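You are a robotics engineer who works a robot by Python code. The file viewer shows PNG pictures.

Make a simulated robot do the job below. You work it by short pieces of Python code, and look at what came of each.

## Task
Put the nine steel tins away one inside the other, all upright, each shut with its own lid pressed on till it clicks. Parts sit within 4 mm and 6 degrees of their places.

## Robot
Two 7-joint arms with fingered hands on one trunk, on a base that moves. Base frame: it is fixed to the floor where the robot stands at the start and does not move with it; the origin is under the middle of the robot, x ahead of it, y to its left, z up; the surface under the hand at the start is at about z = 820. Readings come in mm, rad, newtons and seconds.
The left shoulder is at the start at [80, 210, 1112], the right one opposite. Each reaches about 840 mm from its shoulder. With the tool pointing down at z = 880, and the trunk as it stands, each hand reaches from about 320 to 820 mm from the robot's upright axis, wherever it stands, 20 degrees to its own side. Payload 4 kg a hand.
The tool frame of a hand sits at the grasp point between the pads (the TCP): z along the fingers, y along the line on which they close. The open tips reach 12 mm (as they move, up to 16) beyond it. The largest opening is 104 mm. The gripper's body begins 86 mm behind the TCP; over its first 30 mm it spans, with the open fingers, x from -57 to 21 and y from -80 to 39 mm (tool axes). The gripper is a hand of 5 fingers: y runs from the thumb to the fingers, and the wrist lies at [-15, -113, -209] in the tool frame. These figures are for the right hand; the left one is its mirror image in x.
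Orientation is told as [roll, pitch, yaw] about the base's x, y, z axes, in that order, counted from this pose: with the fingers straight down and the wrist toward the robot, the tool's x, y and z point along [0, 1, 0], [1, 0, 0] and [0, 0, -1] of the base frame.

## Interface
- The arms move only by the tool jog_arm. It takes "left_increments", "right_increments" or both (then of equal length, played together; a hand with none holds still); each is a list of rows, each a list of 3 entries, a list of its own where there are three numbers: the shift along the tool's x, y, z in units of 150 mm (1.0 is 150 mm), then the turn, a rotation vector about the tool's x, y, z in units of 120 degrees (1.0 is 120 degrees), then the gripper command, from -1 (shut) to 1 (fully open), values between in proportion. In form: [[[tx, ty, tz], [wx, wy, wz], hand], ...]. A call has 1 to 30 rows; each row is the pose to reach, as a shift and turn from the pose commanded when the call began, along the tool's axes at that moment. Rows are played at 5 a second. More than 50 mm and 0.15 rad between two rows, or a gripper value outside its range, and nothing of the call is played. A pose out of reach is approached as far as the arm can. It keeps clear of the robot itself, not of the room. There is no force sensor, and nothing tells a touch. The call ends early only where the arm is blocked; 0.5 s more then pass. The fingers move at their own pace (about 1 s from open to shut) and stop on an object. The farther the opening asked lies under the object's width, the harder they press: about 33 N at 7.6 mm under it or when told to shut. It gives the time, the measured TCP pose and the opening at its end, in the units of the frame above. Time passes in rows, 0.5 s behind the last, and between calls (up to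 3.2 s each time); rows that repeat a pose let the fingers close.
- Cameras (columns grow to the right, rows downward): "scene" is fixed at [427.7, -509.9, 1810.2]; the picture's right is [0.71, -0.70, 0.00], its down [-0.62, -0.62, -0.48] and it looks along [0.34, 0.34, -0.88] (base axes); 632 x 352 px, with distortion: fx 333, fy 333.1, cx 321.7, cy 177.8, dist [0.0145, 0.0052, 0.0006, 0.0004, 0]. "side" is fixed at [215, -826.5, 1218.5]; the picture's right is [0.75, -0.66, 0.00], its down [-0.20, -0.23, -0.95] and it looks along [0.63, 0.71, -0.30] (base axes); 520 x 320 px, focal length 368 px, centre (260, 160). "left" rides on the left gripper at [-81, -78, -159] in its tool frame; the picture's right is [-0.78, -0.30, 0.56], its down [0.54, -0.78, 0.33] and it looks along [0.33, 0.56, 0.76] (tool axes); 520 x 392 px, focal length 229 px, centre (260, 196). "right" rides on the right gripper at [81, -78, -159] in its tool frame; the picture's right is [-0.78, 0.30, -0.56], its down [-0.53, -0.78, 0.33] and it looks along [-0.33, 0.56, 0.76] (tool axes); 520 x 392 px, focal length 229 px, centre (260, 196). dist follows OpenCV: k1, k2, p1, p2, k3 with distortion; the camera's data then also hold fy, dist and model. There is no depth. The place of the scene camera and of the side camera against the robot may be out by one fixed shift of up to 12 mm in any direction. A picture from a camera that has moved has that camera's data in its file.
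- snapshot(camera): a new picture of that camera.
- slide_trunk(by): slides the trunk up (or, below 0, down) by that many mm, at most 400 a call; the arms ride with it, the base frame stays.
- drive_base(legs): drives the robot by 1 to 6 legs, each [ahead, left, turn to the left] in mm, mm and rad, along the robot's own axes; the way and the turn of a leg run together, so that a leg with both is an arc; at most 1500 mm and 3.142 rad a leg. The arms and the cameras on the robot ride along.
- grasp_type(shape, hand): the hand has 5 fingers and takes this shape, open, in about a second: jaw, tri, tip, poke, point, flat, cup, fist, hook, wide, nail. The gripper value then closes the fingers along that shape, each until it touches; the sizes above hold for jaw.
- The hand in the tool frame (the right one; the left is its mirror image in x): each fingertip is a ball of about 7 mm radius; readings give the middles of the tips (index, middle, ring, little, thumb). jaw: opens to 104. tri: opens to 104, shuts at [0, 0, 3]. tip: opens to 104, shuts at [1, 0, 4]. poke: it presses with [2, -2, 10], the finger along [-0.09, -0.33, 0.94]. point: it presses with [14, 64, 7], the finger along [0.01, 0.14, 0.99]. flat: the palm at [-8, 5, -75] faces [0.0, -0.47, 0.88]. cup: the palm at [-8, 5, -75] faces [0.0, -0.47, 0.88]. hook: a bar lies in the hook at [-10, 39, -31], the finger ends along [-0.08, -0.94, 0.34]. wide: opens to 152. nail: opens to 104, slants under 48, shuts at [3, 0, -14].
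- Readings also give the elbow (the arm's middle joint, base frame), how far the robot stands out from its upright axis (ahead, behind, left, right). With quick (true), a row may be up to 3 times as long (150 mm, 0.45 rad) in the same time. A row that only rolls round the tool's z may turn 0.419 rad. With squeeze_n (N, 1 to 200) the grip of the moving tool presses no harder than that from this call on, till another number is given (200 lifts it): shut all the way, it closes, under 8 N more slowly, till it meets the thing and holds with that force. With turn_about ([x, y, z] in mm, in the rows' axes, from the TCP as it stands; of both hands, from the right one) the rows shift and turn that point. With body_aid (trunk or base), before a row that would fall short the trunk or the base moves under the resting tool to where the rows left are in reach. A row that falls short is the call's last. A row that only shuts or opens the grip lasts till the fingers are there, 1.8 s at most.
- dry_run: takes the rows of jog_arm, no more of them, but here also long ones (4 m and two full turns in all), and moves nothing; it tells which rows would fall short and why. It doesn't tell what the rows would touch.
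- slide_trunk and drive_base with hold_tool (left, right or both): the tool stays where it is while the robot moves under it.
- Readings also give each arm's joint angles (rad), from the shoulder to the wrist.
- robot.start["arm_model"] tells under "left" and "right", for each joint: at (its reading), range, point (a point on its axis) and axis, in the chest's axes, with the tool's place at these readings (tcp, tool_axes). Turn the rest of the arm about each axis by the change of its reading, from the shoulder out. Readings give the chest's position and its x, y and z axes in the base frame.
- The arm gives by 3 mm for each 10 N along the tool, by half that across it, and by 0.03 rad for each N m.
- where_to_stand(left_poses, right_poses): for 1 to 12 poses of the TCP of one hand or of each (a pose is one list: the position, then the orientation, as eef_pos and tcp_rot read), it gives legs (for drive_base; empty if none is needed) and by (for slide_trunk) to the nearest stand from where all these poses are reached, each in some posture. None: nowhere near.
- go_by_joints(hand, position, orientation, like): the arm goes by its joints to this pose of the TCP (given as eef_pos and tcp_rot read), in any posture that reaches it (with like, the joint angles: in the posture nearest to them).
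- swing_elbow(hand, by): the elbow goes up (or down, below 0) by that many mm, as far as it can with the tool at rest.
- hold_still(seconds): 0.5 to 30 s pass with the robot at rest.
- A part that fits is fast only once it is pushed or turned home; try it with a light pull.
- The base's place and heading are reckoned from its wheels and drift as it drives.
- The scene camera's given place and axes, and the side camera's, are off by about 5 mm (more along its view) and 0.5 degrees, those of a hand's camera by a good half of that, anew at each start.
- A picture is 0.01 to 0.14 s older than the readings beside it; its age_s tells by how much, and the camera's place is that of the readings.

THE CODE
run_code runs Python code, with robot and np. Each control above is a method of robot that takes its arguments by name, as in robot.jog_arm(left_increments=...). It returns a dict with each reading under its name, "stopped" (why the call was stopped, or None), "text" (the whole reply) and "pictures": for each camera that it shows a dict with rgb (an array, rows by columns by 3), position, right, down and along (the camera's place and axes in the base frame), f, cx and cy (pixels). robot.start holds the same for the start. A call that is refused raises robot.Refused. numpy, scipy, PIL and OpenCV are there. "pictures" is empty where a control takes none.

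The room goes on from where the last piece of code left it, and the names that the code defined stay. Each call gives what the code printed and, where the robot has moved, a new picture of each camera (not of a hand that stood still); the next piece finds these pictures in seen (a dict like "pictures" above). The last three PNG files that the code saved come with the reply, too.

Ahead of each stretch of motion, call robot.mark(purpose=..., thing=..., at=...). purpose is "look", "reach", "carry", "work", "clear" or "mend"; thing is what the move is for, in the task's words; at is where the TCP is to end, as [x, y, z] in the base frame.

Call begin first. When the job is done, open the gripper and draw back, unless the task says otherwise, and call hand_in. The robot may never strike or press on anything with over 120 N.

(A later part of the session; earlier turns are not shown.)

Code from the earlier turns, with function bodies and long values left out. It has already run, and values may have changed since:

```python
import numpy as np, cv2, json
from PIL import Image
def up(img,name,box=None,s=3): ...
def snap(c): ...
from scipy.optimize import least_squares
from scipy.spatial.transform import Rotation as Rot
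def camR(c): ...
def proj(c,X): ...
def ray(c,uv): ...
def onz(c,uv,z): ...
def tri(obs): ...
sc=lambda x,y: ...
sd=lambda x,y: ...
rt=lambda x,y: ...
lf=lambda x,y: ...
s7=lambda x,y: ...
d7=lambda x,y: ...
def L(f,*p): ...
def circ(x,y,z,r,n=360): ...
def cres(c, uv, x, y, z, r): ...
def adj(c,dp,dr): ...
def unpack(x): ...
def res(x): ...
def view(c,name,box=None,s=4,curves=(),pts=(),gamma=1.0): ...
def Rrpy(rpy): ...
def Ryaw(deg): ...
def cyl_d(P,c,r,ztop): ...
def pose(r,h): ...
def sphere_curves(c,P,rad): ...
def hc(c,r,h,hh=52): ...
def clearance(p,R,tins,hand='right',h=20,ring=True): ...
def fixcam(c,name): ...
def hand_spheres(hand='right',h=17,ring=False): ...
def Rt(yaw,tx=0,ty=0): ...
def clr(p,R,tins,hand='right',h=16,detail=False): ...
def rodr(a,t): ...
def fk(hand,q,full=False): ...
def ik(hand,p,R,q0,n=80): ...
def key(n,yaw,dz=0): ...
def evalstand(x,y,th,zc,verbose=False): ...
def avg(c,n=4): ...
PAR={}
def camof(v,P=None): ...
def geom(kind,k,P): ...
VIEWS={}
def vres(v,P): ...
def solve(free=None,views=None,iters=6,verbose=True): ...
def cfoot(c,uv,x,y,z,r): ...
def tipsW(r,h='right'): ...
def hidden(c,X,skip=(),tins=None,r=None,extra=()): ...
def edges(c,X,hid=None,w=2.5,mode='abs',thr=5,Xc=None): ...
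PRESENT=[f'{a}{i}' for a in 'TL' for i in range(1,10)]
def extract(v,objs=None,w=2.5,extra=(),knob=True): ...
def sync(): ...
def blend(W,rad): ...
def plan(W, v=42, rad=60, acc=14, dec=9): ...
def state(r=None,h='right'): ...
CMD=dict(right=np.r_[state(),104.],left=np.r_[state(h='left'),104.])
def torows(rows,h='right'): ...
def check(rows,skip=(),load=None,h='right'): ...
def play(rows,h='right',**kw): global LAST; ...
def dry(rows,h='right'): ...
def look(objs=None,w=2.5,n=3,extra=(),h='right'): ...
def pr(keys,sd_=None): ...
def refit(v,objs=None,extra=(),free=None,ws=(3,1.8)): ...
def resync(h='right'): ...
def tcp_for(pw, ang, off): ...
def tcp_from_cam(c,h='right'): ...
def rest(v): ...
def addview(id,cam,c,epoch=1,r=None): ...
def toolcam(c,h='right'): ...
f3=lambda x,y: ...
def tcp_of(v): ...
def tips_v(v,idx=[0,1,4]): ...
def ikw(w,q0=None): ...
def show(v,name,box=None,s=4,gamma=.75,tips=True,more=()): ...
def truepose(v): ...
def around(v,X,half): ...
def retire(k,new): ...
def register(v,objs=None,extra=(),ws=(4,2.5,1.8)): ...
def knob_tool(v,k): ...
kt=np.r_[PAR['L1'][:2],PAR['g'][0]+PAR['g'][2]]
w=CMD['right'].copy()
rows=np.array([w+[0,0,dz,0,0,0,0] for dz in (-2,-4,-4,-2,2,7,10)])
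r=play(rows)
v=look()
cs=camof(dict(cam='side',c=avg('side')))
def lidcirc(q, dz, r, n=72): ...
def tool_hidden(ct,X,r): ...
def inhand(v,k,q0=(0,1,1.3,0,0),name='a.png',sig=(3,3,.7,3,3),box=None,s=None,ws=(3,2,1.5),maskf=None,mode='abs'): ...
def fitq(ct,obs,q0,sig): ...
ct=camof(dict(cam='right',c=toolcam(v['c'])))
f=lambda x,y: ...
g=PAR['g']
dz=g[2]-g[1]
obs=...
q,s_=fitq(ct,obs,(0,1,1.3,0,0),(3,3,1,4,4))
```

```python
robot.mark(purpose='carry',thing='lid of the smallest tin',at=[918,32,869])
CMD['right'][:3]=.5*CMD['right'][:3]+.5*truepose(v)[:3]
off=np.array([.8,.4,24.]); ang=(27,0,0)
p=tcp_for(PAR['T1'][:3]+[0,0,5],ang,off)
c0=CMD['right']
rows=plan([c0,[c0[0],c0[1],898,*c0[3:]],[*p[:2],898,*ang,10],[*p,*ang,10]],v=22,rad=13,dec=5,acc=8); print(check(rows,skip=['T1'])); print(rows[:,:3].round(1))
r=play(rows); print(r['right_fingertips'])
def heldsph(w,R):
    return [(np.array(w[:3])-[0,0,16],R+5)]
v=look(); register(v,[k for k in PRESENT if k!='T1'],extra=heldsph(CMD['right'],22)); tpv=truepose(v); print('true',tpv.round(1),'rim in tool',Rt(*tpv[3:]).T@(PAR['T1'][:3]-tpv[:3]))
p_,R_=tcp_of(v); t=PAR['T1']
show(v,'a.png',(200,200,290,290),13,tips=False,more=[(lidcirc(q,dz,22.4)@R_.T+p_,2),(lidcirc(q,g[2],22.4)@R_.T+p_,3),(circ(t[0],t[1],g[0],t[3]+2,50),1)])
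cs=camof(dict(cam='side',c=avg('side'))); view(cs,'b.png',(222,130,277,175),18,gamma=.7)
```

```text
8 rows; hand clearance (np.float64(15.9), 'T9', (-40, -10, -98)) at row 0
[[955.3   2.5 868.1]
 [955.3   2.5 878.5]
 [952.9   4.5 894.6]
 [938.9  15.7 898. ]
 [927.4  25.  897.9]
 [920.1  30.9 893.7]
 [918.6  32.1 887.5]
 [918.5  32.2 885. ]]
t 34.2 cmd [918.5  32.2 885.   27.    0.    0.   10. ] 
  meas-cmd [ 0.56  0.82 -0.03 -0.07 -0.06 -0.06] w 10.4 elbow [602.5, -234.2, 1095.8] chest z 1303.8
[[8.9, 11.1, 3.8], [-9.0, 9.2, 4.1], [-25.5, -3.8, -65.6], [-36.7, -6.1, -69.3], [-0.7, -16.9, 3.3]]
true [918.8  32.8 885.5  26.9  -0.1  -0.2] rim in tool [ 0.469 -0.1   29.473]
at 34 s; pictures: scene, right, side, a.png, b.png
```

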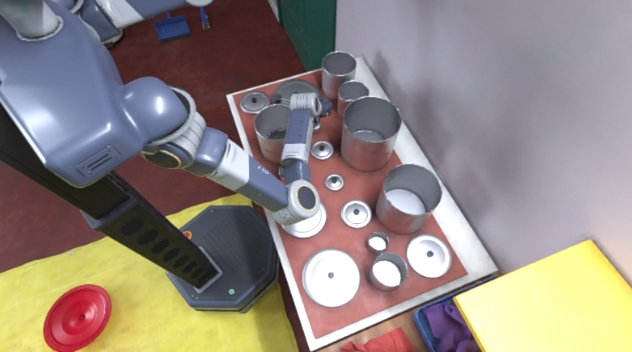

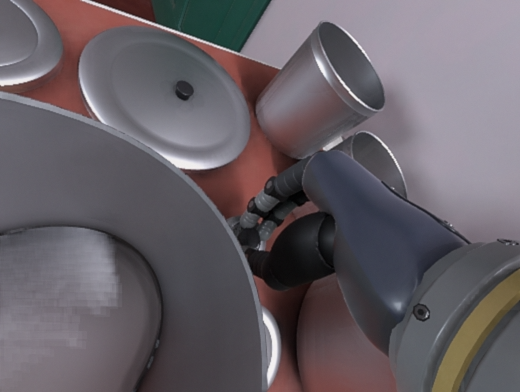

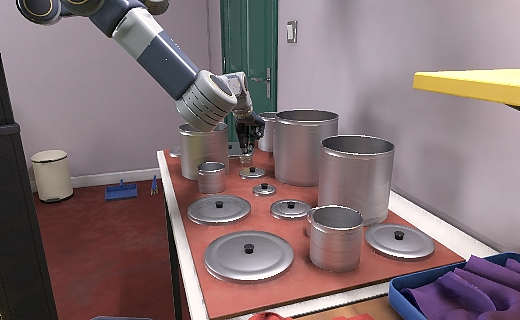

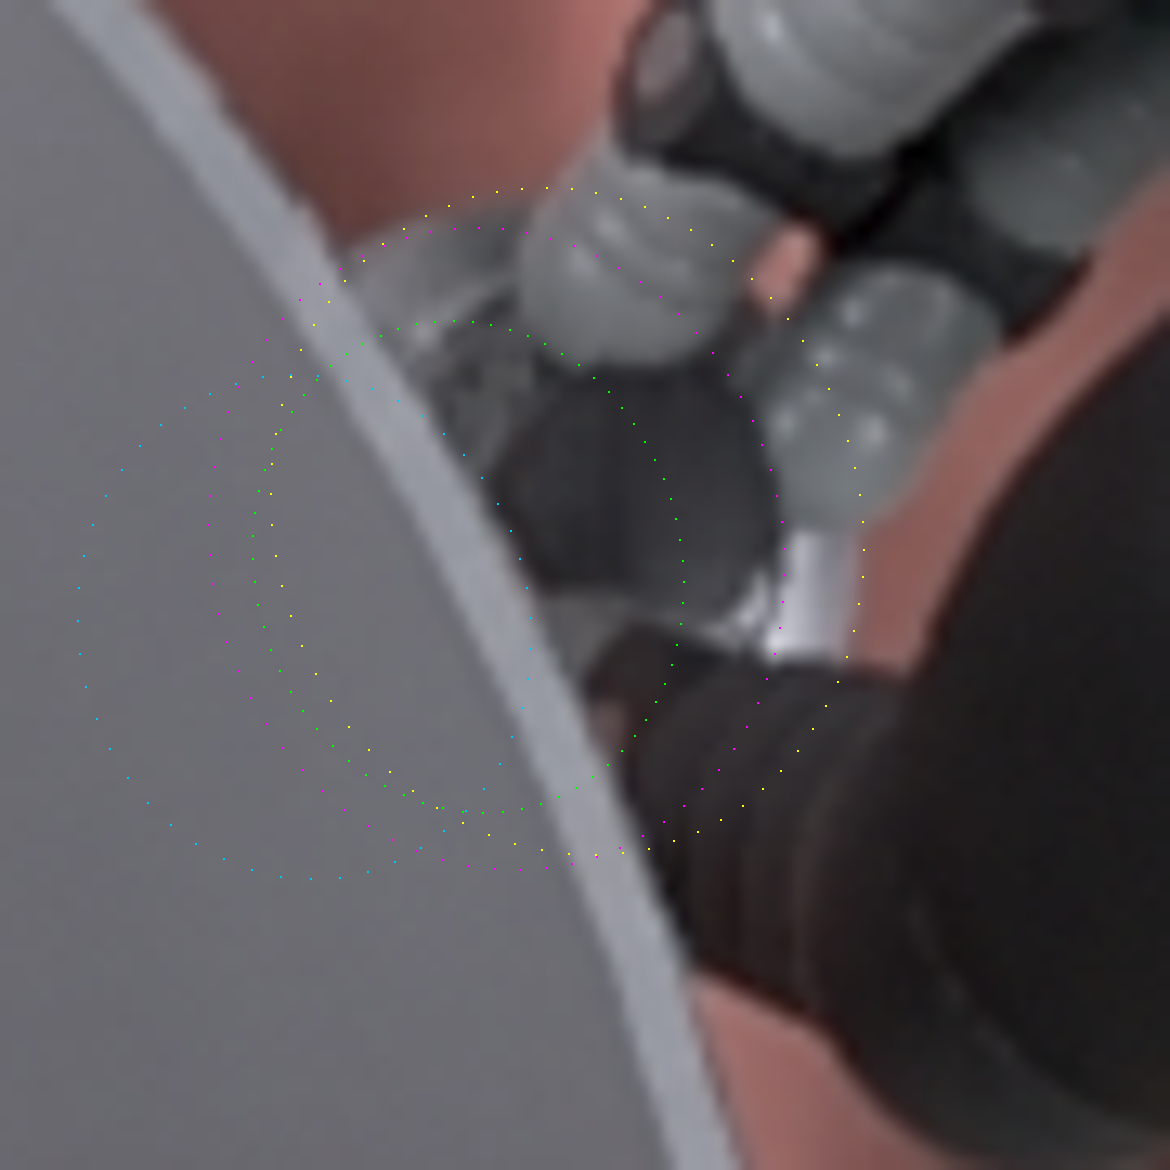

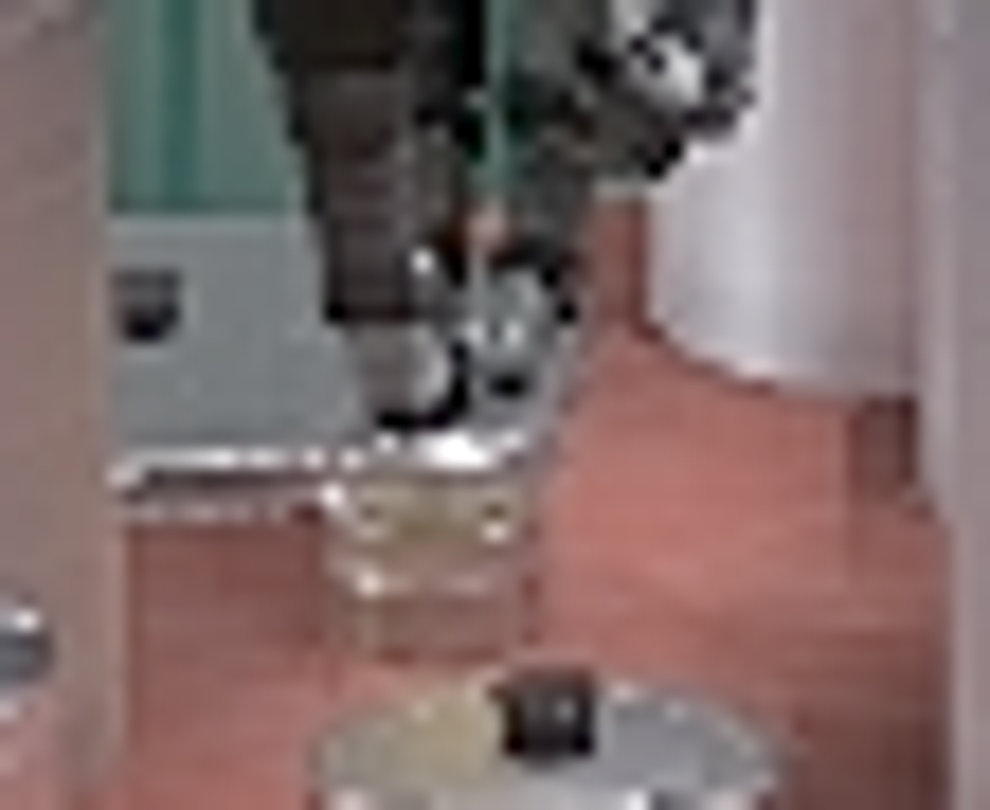

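```python
robot.mark(purpose='work',thing='lid of the smallest tin',at=[919,33,866])
d=Rt(*ang)@np.array([-.3,1.0,0]); c0=CMD['right'].copy()
rows=np.array([c0+np.r_[d,0,0,0,0]-[0,0,dz_,0,0,0,0] for dz_ in (2,5,8,11,14,17,20,23,23)])
r=play(rows); print(r['right_fingertips'])
v=look(); register(v,[k for k in PRESENT if k!='T1'],extra=heldsph(CMD['right'],22)); tpv=truepose(v); print('true',tpv.round(1),'rim in tool',Rt(*tpv[3:]).T@(PAR['T1'][:3]-tpv[:3]))
view(camof(v),'a.png',(200,200,290,290),13,gamma=.7)
cs=camof(dict(cam='side',c=avg('side'))); view(cs,'b.png',(222,130,277,175),18,gamma=.7)
```

```text
t 36.5 cmd [919.6  32.4 862.   27.    0.    0.   10. ] 
  meas-cmd [ 2.63  2.63 15.07 -0.01  0.11  0.11] w 12.8 elbow [606.9, -231.3, 1096.8] chest z 1304.8
[[8.7, 11.7, 3.9], [-8.8, 10.3, 3.9], [-26.6, -3.4, -65.2], [-36.7, -6.1, -69.3], [0.2, -15.1, 1.7]]
true [921.9  33.  878.5  27.    0.   -0. ] rim in tool [ 1.631 -2.963 22.421]
at 37 s; pictures: scene, right, side, a.png, b.png
```

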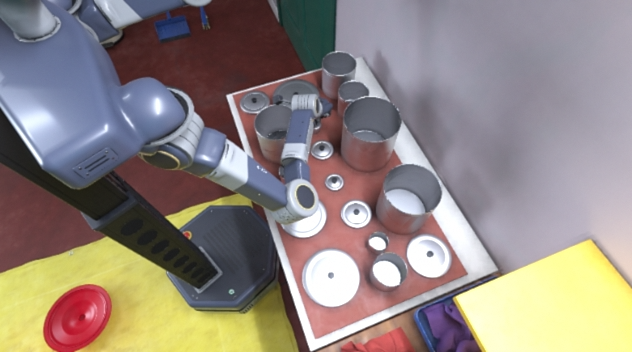

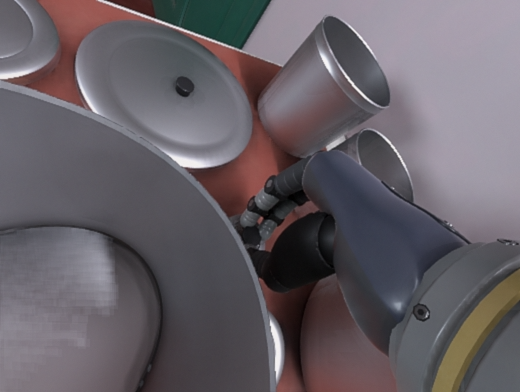

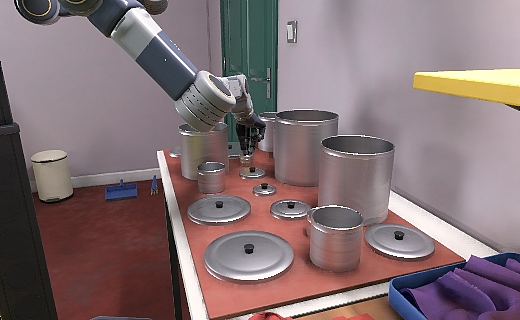

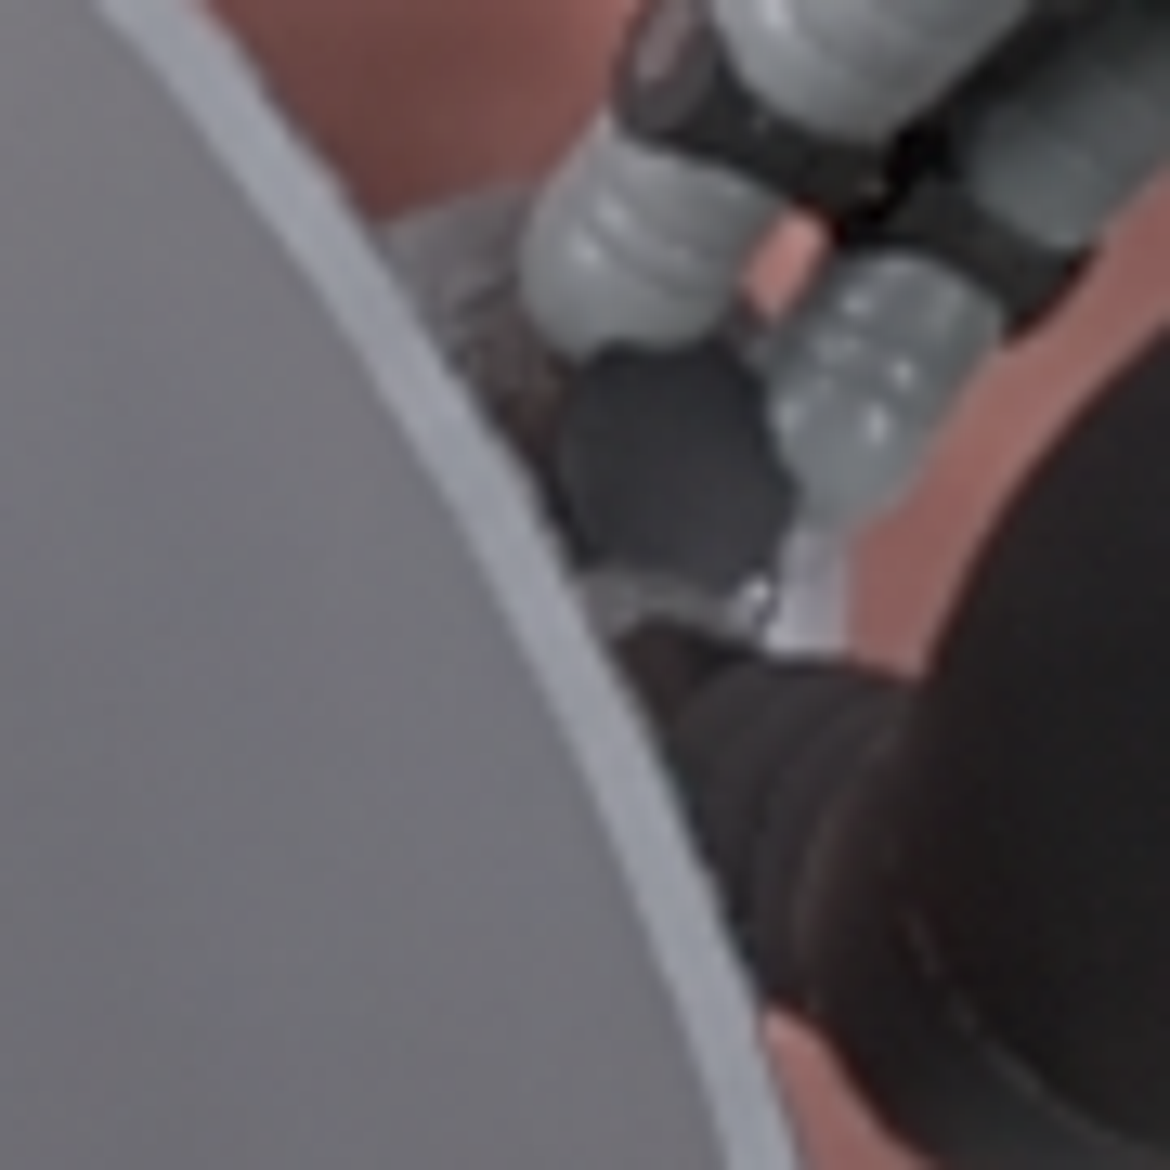

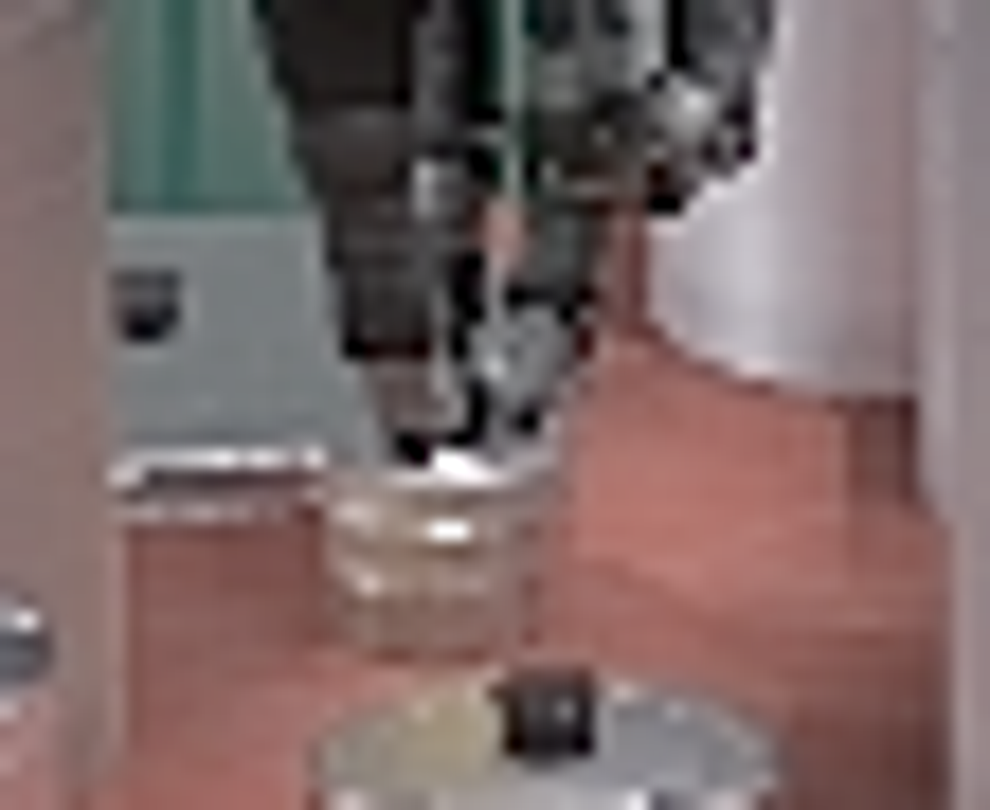

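```python
robot.mark(purpose='mend',thing='lid of the smallest tin',at=[918,32,884])
c0=CMD['right'].copy(); ang=(54,0,0); p=tcp_for(PAR['T1'][:3]+[0,0,5],ang,[.8,.3,24])
print(clr(p-[0,0,17],Rt(*ang),['T7','T9','T5'],h=7,detail=True))
p[:2]-=[.7,.5]
rows=np.r_[[[*c0[:2],870,*c0[3:]],[*c0[:2],879,*c0[3:]]],plan([[*c0[:2],882,*c0[3:]],[*p[:2],886,29,0,0,10],[*p,*ang,10]],v=35,rad=2,acc=14,dec=12)]
r=play(rows); print(r['right_fingertips'])
v=look(); register(v,[k for k in PRESENT if k!='T1'],extra=heldsph(CMD['right'],22)); tpv=truepose(v); print('true',tpv.round(1),'rim in tool',Rt(*tpv[3:]).T@(PAR['T1'][:3]-tpv[:3]))
p_,R_=tcp_of(v); t=PAR['T1']
show(v,'a.png',(195,200,285,290),13,tips=False,more=[(lidcirc(q,dz,22.4)@R_.T+p_,2),(lidcirc(q,g[2],22.4)@R_.T+p_,3),(circ(t[0],t[1],g[0],t[3]+2,50),1)])
view(camof(v),'b.png',(195,200,285,290),13,gamma=.7)
```

```text
[(np.float64(27.6), 'T9', (-15, -75, -158)), (np.float64(38.6), 'T7', (2, -32, -111)), (np.float64(48.8), 'T5', (-44, 23, -64))]
t 38.6 cmd [918.3  31.9 885.   54.    0.    0.   10. ] 
  meas-cmd [ 0.7   0.54 -1.13 -0.14 -0.06  0.29] w 11.3 elbow [629.1, -249.4, 1129.6] chest z 1305.6
[[8.7, 11.7, 3.9], [-8.8, 10.3, 3.9], [-24.7, -5.1, -63.8], [-35.6, -7.2, -68.5], [0.1, -16.0, 3.4]]
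true [918.8  32.5 885.4  53.8  -0.1   0.1] rim in tool [ 0.532  0.255 29.364]
at 39 s; pictures: scene, right, side, a.png, b.png
```

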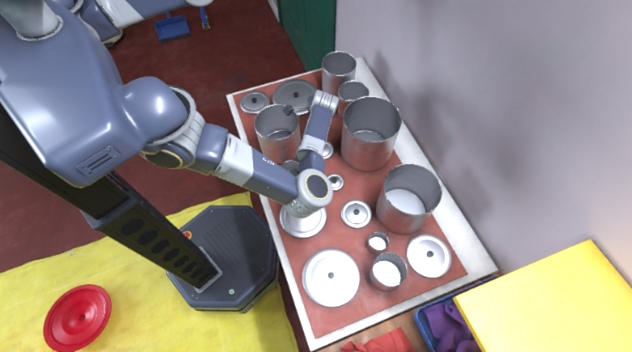

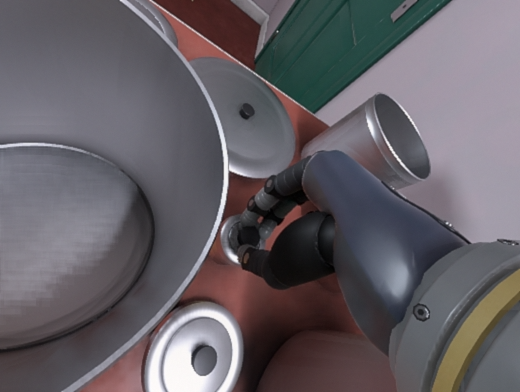

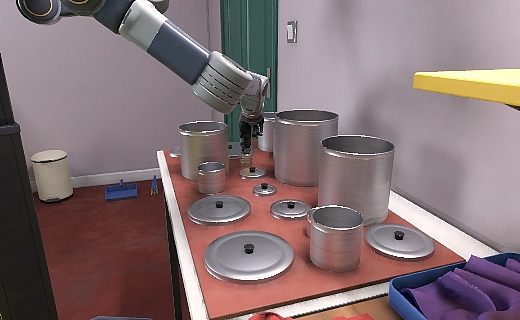

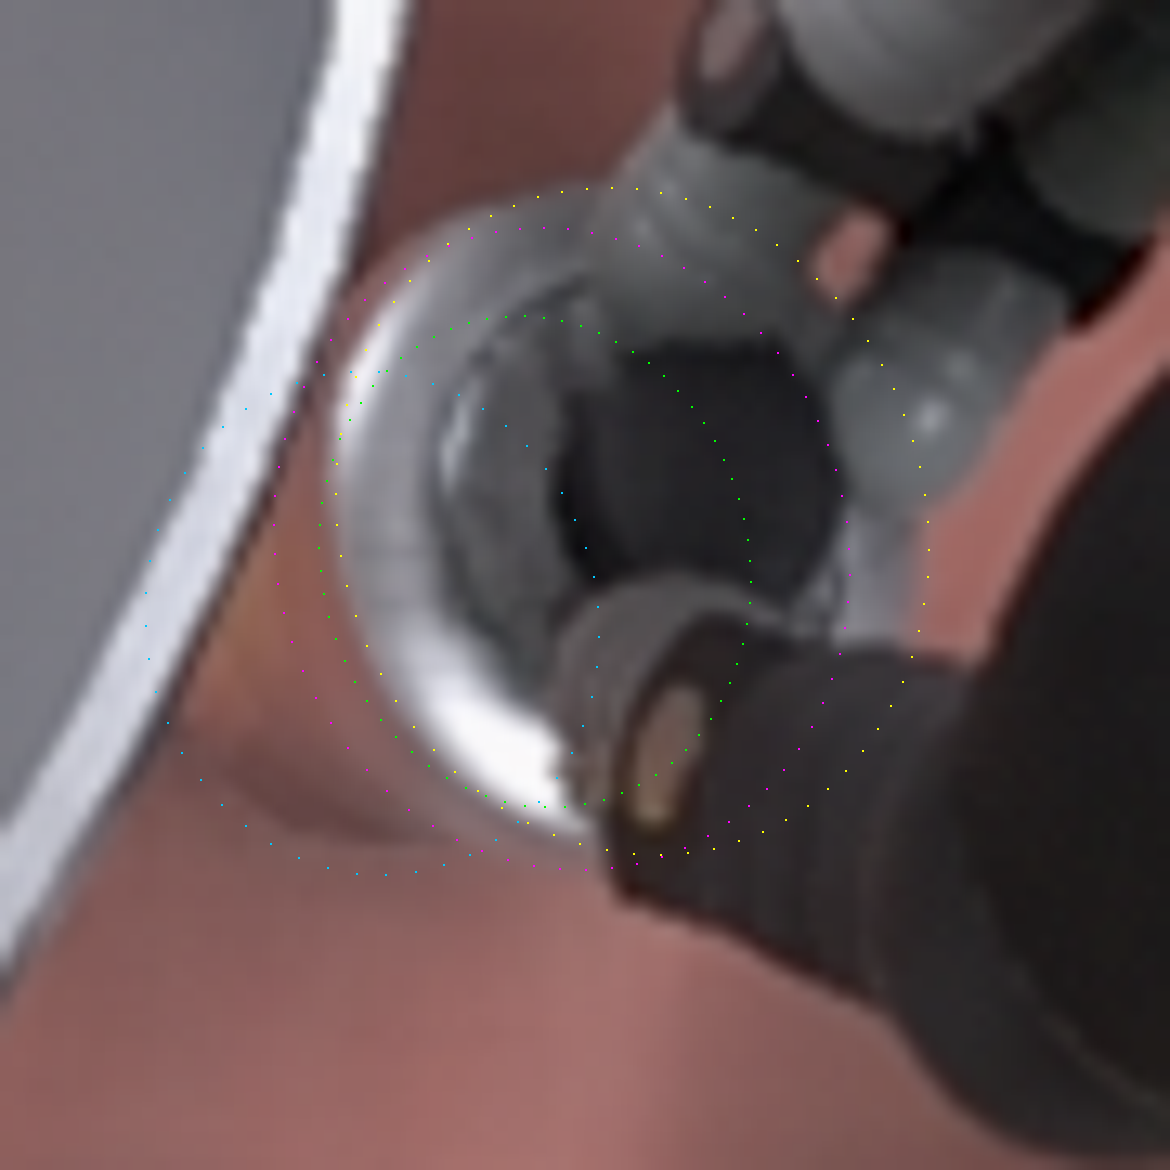

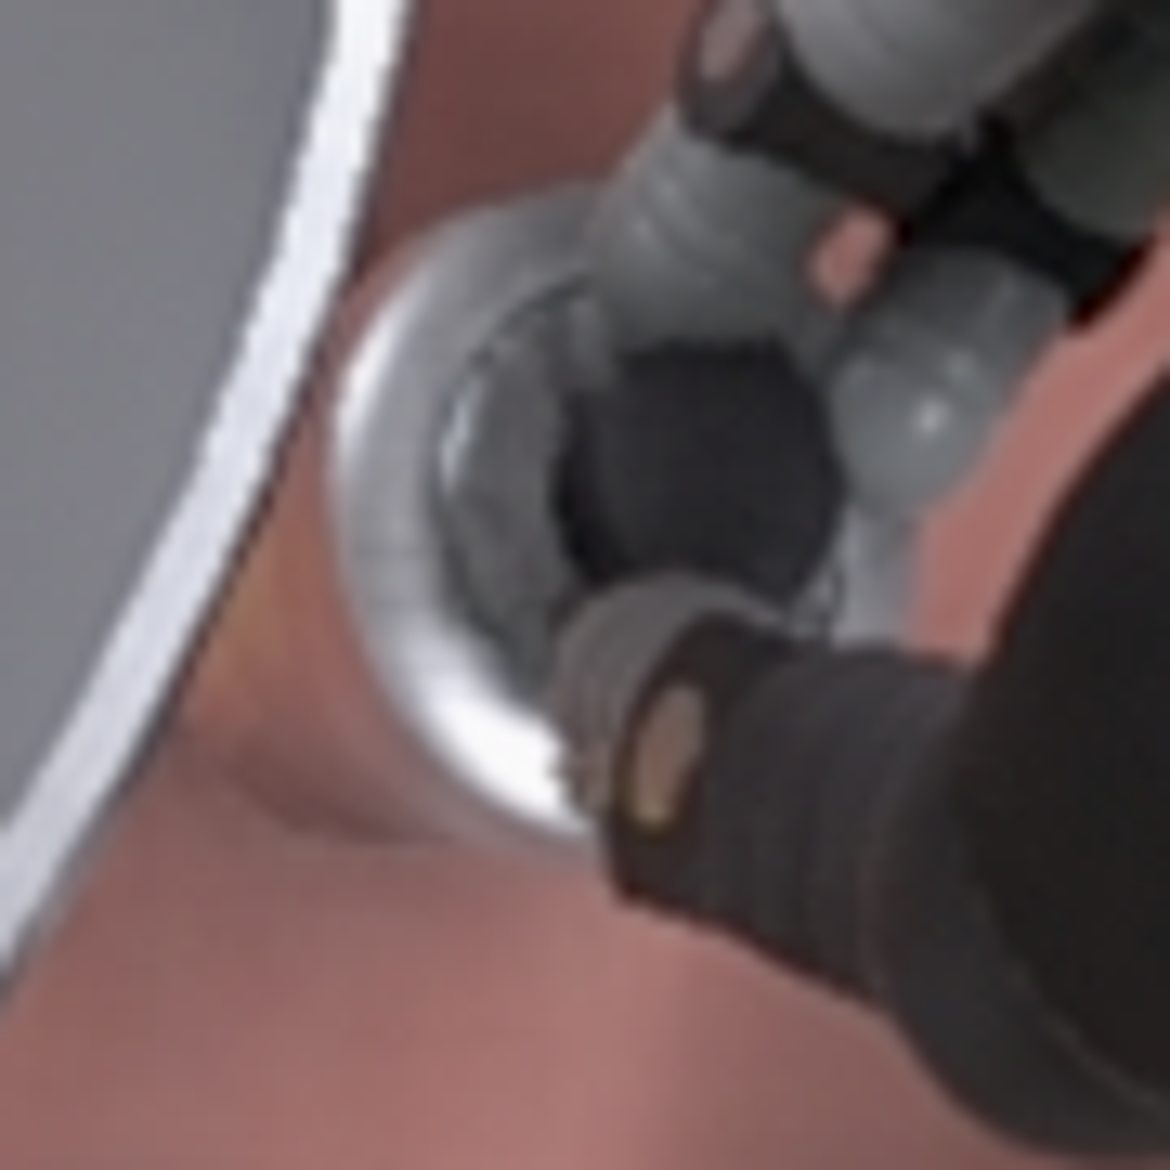

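```python
cs2=camof(dict(cam='side',c=avg('side'))); b=(232,140,262,172); t=PAR['T1']
cu=[circ(t[0],t[1],t[2],19.6,30),(circ(t[0],t[1],g[0],19.6,30),1)]
ims=[np.r_[view(c_,None,b,18,gamma=.8),view(c_,None,b,18,cu,gamma=.8)] for c_ in (camof(VIEWS['side2']),cs,cs2)]
Image.fromarray(np.concatenate(ims,1)).save('a.png')
im=view(camof(v),None,(190,215,260,285),16).astype(float); im=cv2.createCLAHE(6,(3,3)).apply(im[...,1].astype(np.uint8)); Image.fromarray(im).save('b.png')
vv=VIEWS['right7']; show(vv,'c.png',(150,195,240,285),13,tips=False,more=[(circ(t[0],t[1],g[0],t[3]+2,50),1)])
```

```text
at 39 s; pictures: a.png, b.png, c.png
```

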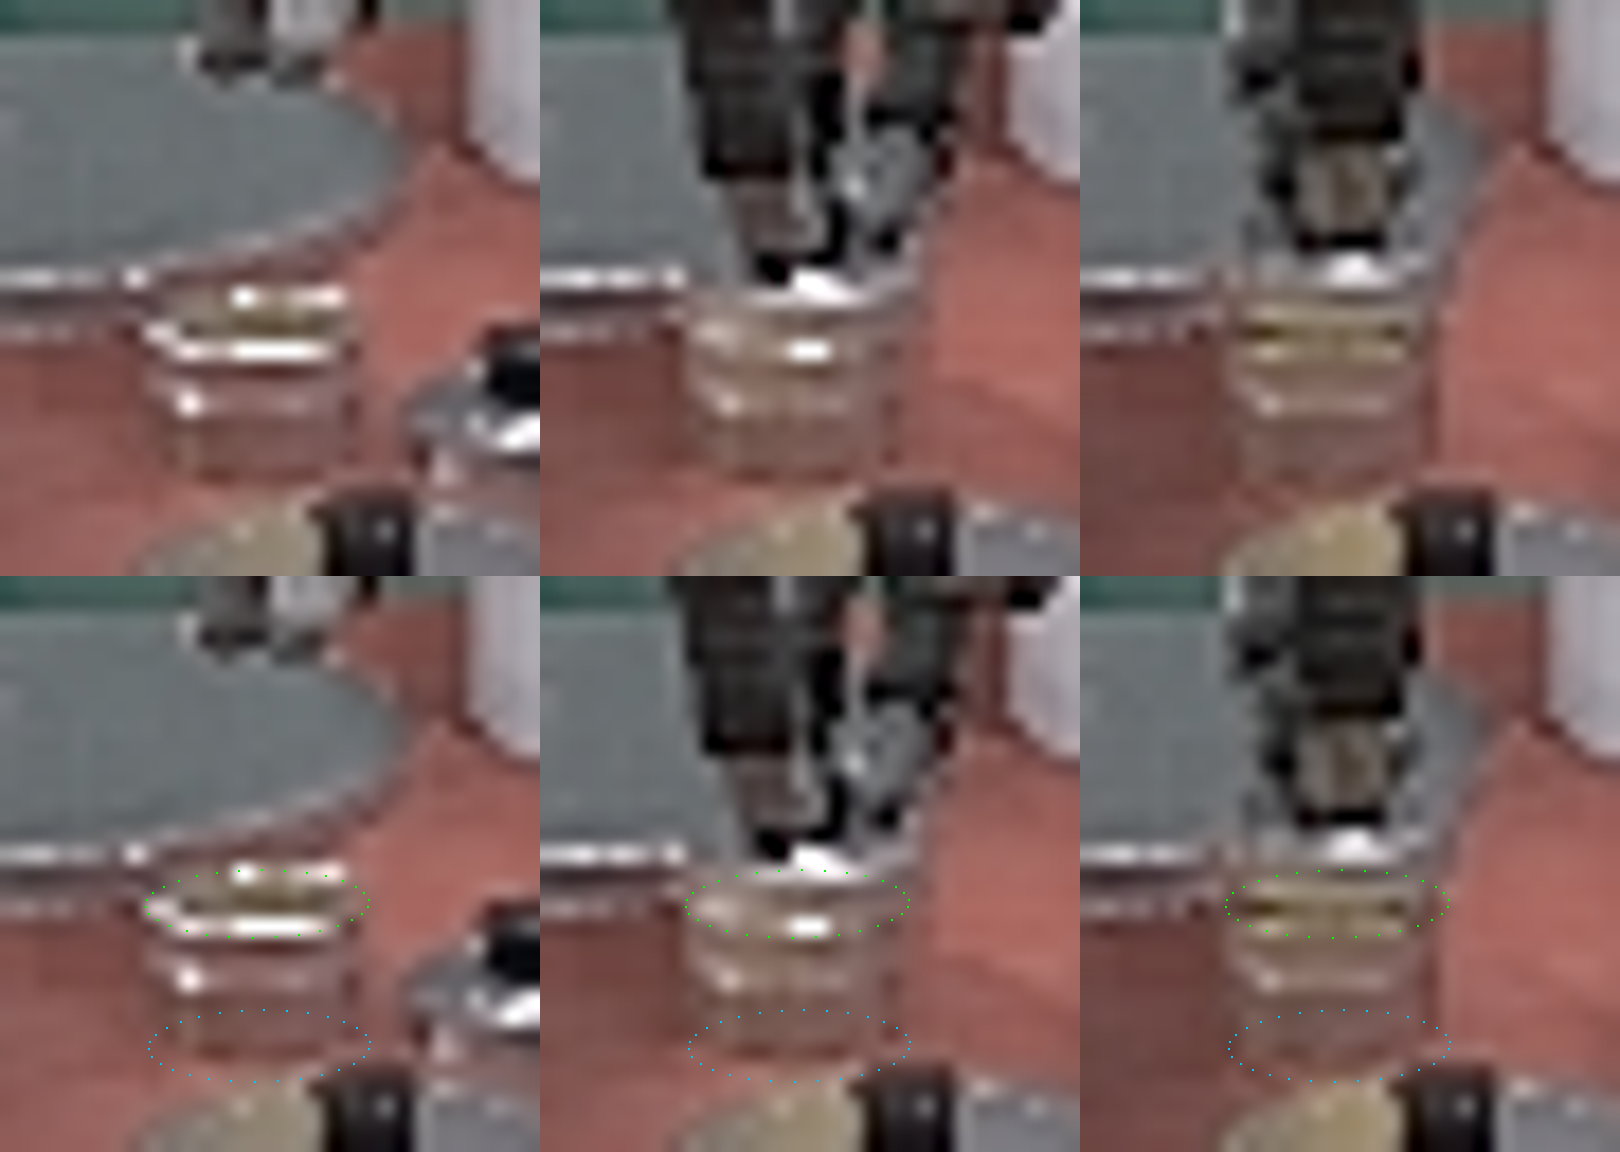

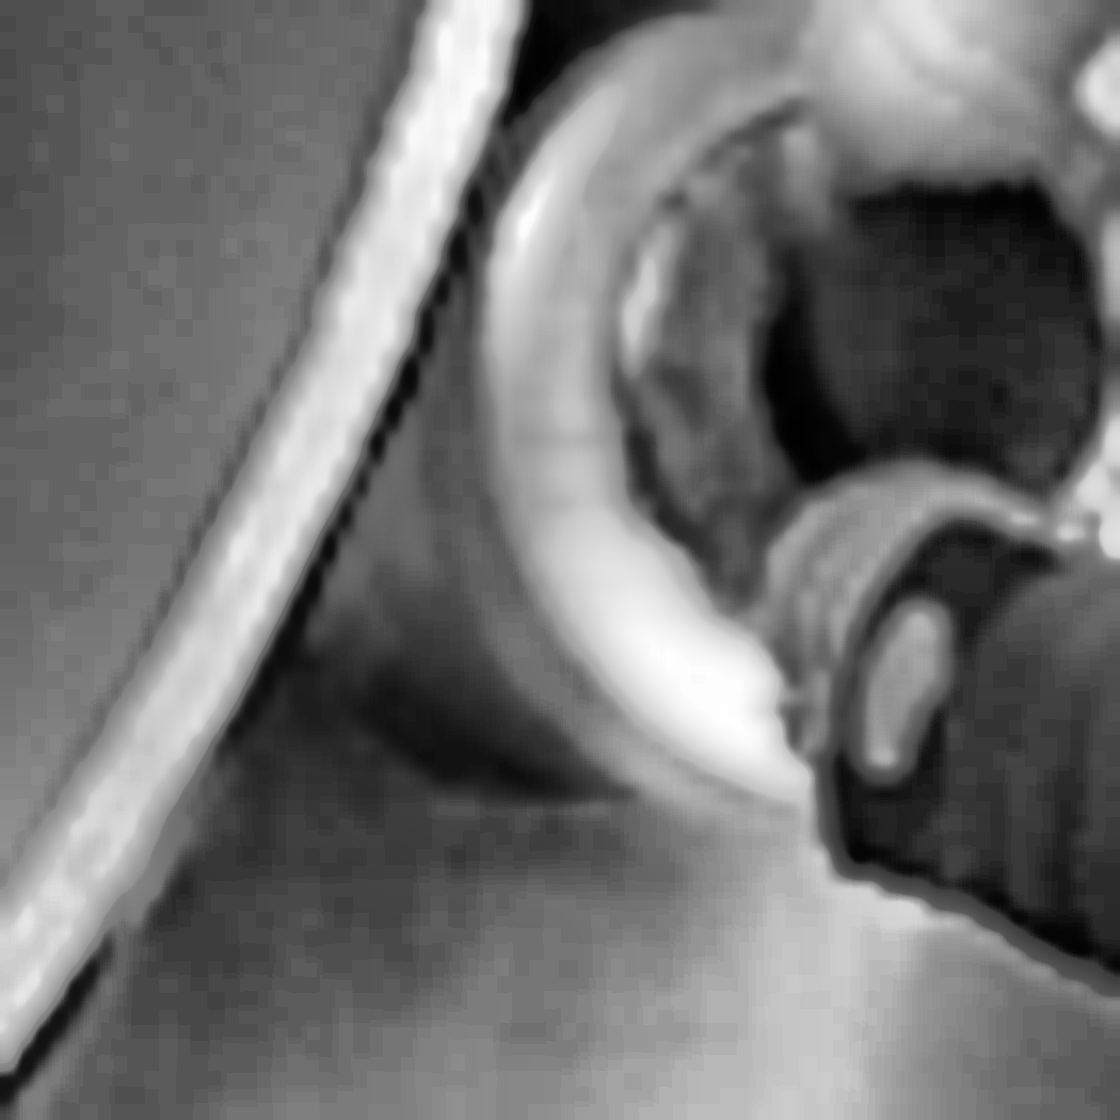

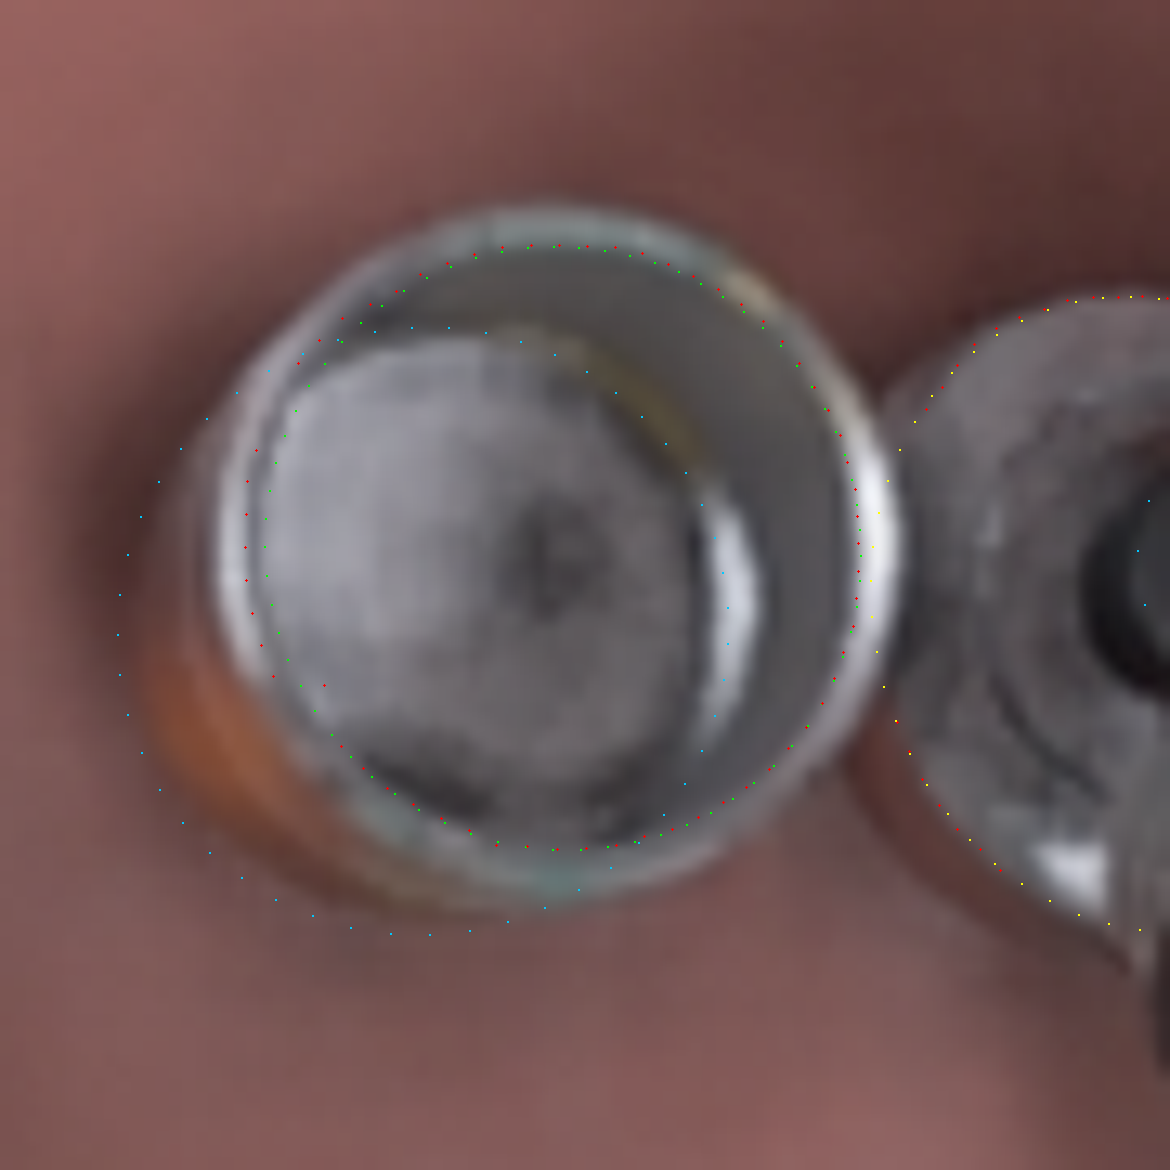

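```python
robot.mark(purpose='carry',thing='lid of the smallest tin',at=[919,32,869])
CMD['right'][:3]=tpv[:3]
d=Rt(*ang)@np.array([-1.1,-.1,0]); c0=CMD['right'].copy()
rows=np.array([c0+np.r_[d,0,0,0,0]-[0,0,dz_,0,0,0,0] for dz_ in (1.5,3.5,5.5,7.5,9.5)])
r=play(rows); print(r['right_fingertips'])
def peek(T,R,name='a.png',box=(195,200,285,290),s=13):
    global v,tpv
    v=look(); register(v,[k for k in PRESENT if k!=T],extra=heldsph(CMD['right'],R)); tpv=truepose(v)
    print('true',tpv.round(1),'true-cmd',(tpv-CMD['right'][:6]).round(1),'rim in tool',(Rt(*tpv[3:]).T@(PAR[T][:3]-tpv[:3])).round(1))
    view(camof(v),name,box,s,gamma=.7)
peek('T1',22)
```

```text
t 39.8 cmd [919.7  31.8 875.9  54.    0.    0.   10. ] 
  meas-cmd [ 0.35  0.45 -0.7  -0.26 -0.06  0.29] w 11.3 elbow [624.8, -248.4, 1128.5] chest z 1303.3
[[8.7, 11.7, 3.9], [-8.8, 10.3, 3.9], [-24.7, -5.1, -63.8], [-36.8, -7.0, -67.9], [0.1, -16.0, 3.4]]
true [919.   31.2 875.9  53.7  -0.1   0.1] true-cmd [-0.6 -0.5 -0.  -0.3 -0.1  0.1] rim in tool [ 1.5  1.2 19.8]
at 40 s; pictures: scene, right, side, a.png
```

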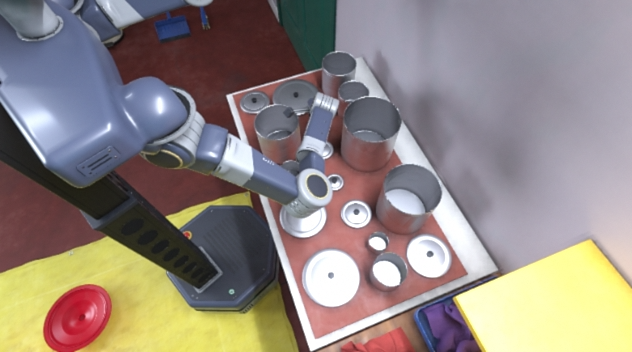

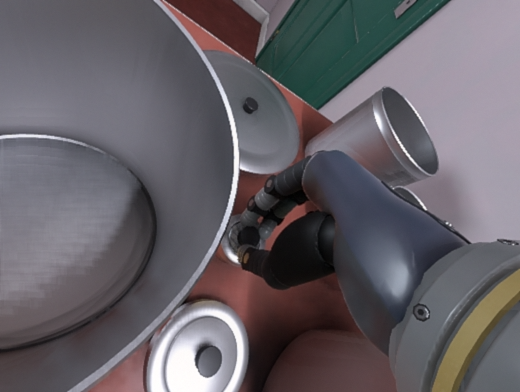

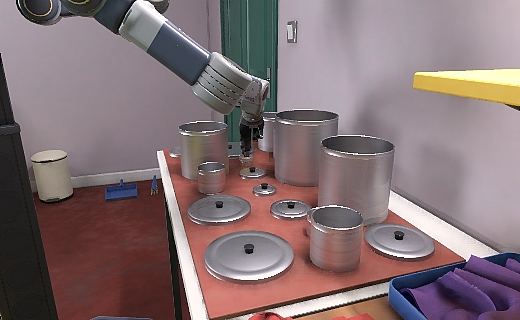

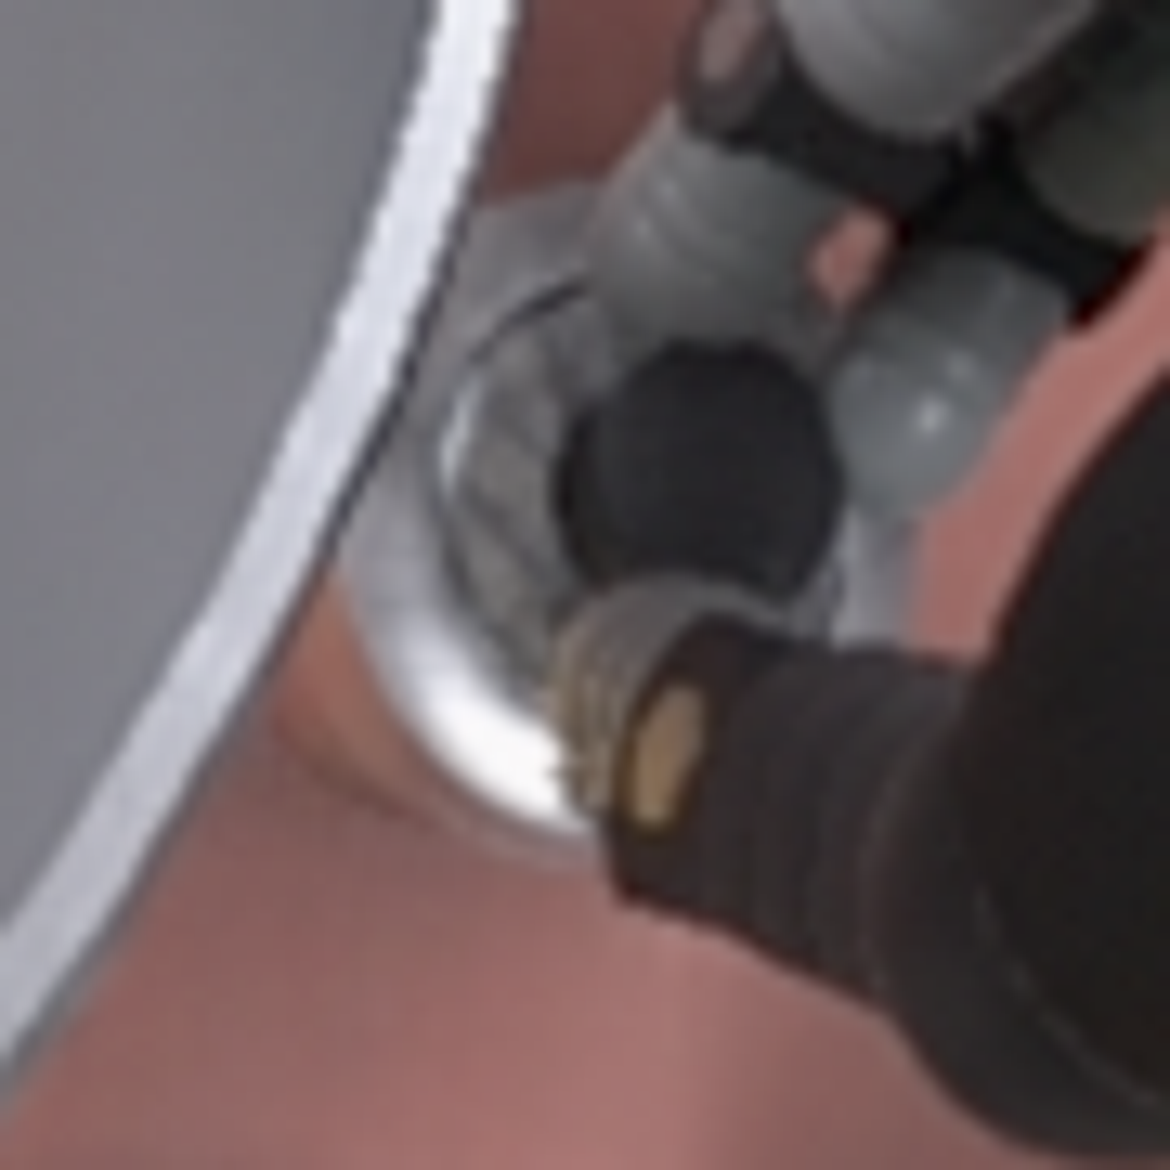

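```python
robot.mark(purpose='work',thing='lid of the smallest tin',at=[919,32,869])
c0=CMD['right'].copy()
rows=np.array([c0-[0,0,dz_,0,0,0,0] for dz_ in (3,6,9,12,15,15)])
r=play(rows); print(r['right_fingertips']); peek('T1',22)
cs=camof(dict(cam='side',c=avg('side'))); view(cs,'b.png',(222,130,277,175),18,gamma=.7)
```

```text
t 41.4 cmd [919.7  31.8 860.9  54.    0.    0.   10. ] 
  meas-cmd [ 0.35  0.25  8.9  -0.37 -0.52  0.23] w 12.7 elbow [628.2, -244.6, 1126.0] chest z 1305.2
[[8.7, 11.7, 3.9], [-10.4, 8.1, 3.5], [-25.8, -3.8, -64.9], [-36.5, -6.5, -69.6], [-0.8, -15.0, 2.2]]
true [920.6  32.  870.7  53.7  -0.5   0.2] true-cmd [ 0.9  0.2  9.8 -0.3 -0.5  0.2] rim in tool [ 2.3 -0.4 14.7]
at 41 s; pictures: scene, right, side, a.png, b.png
```

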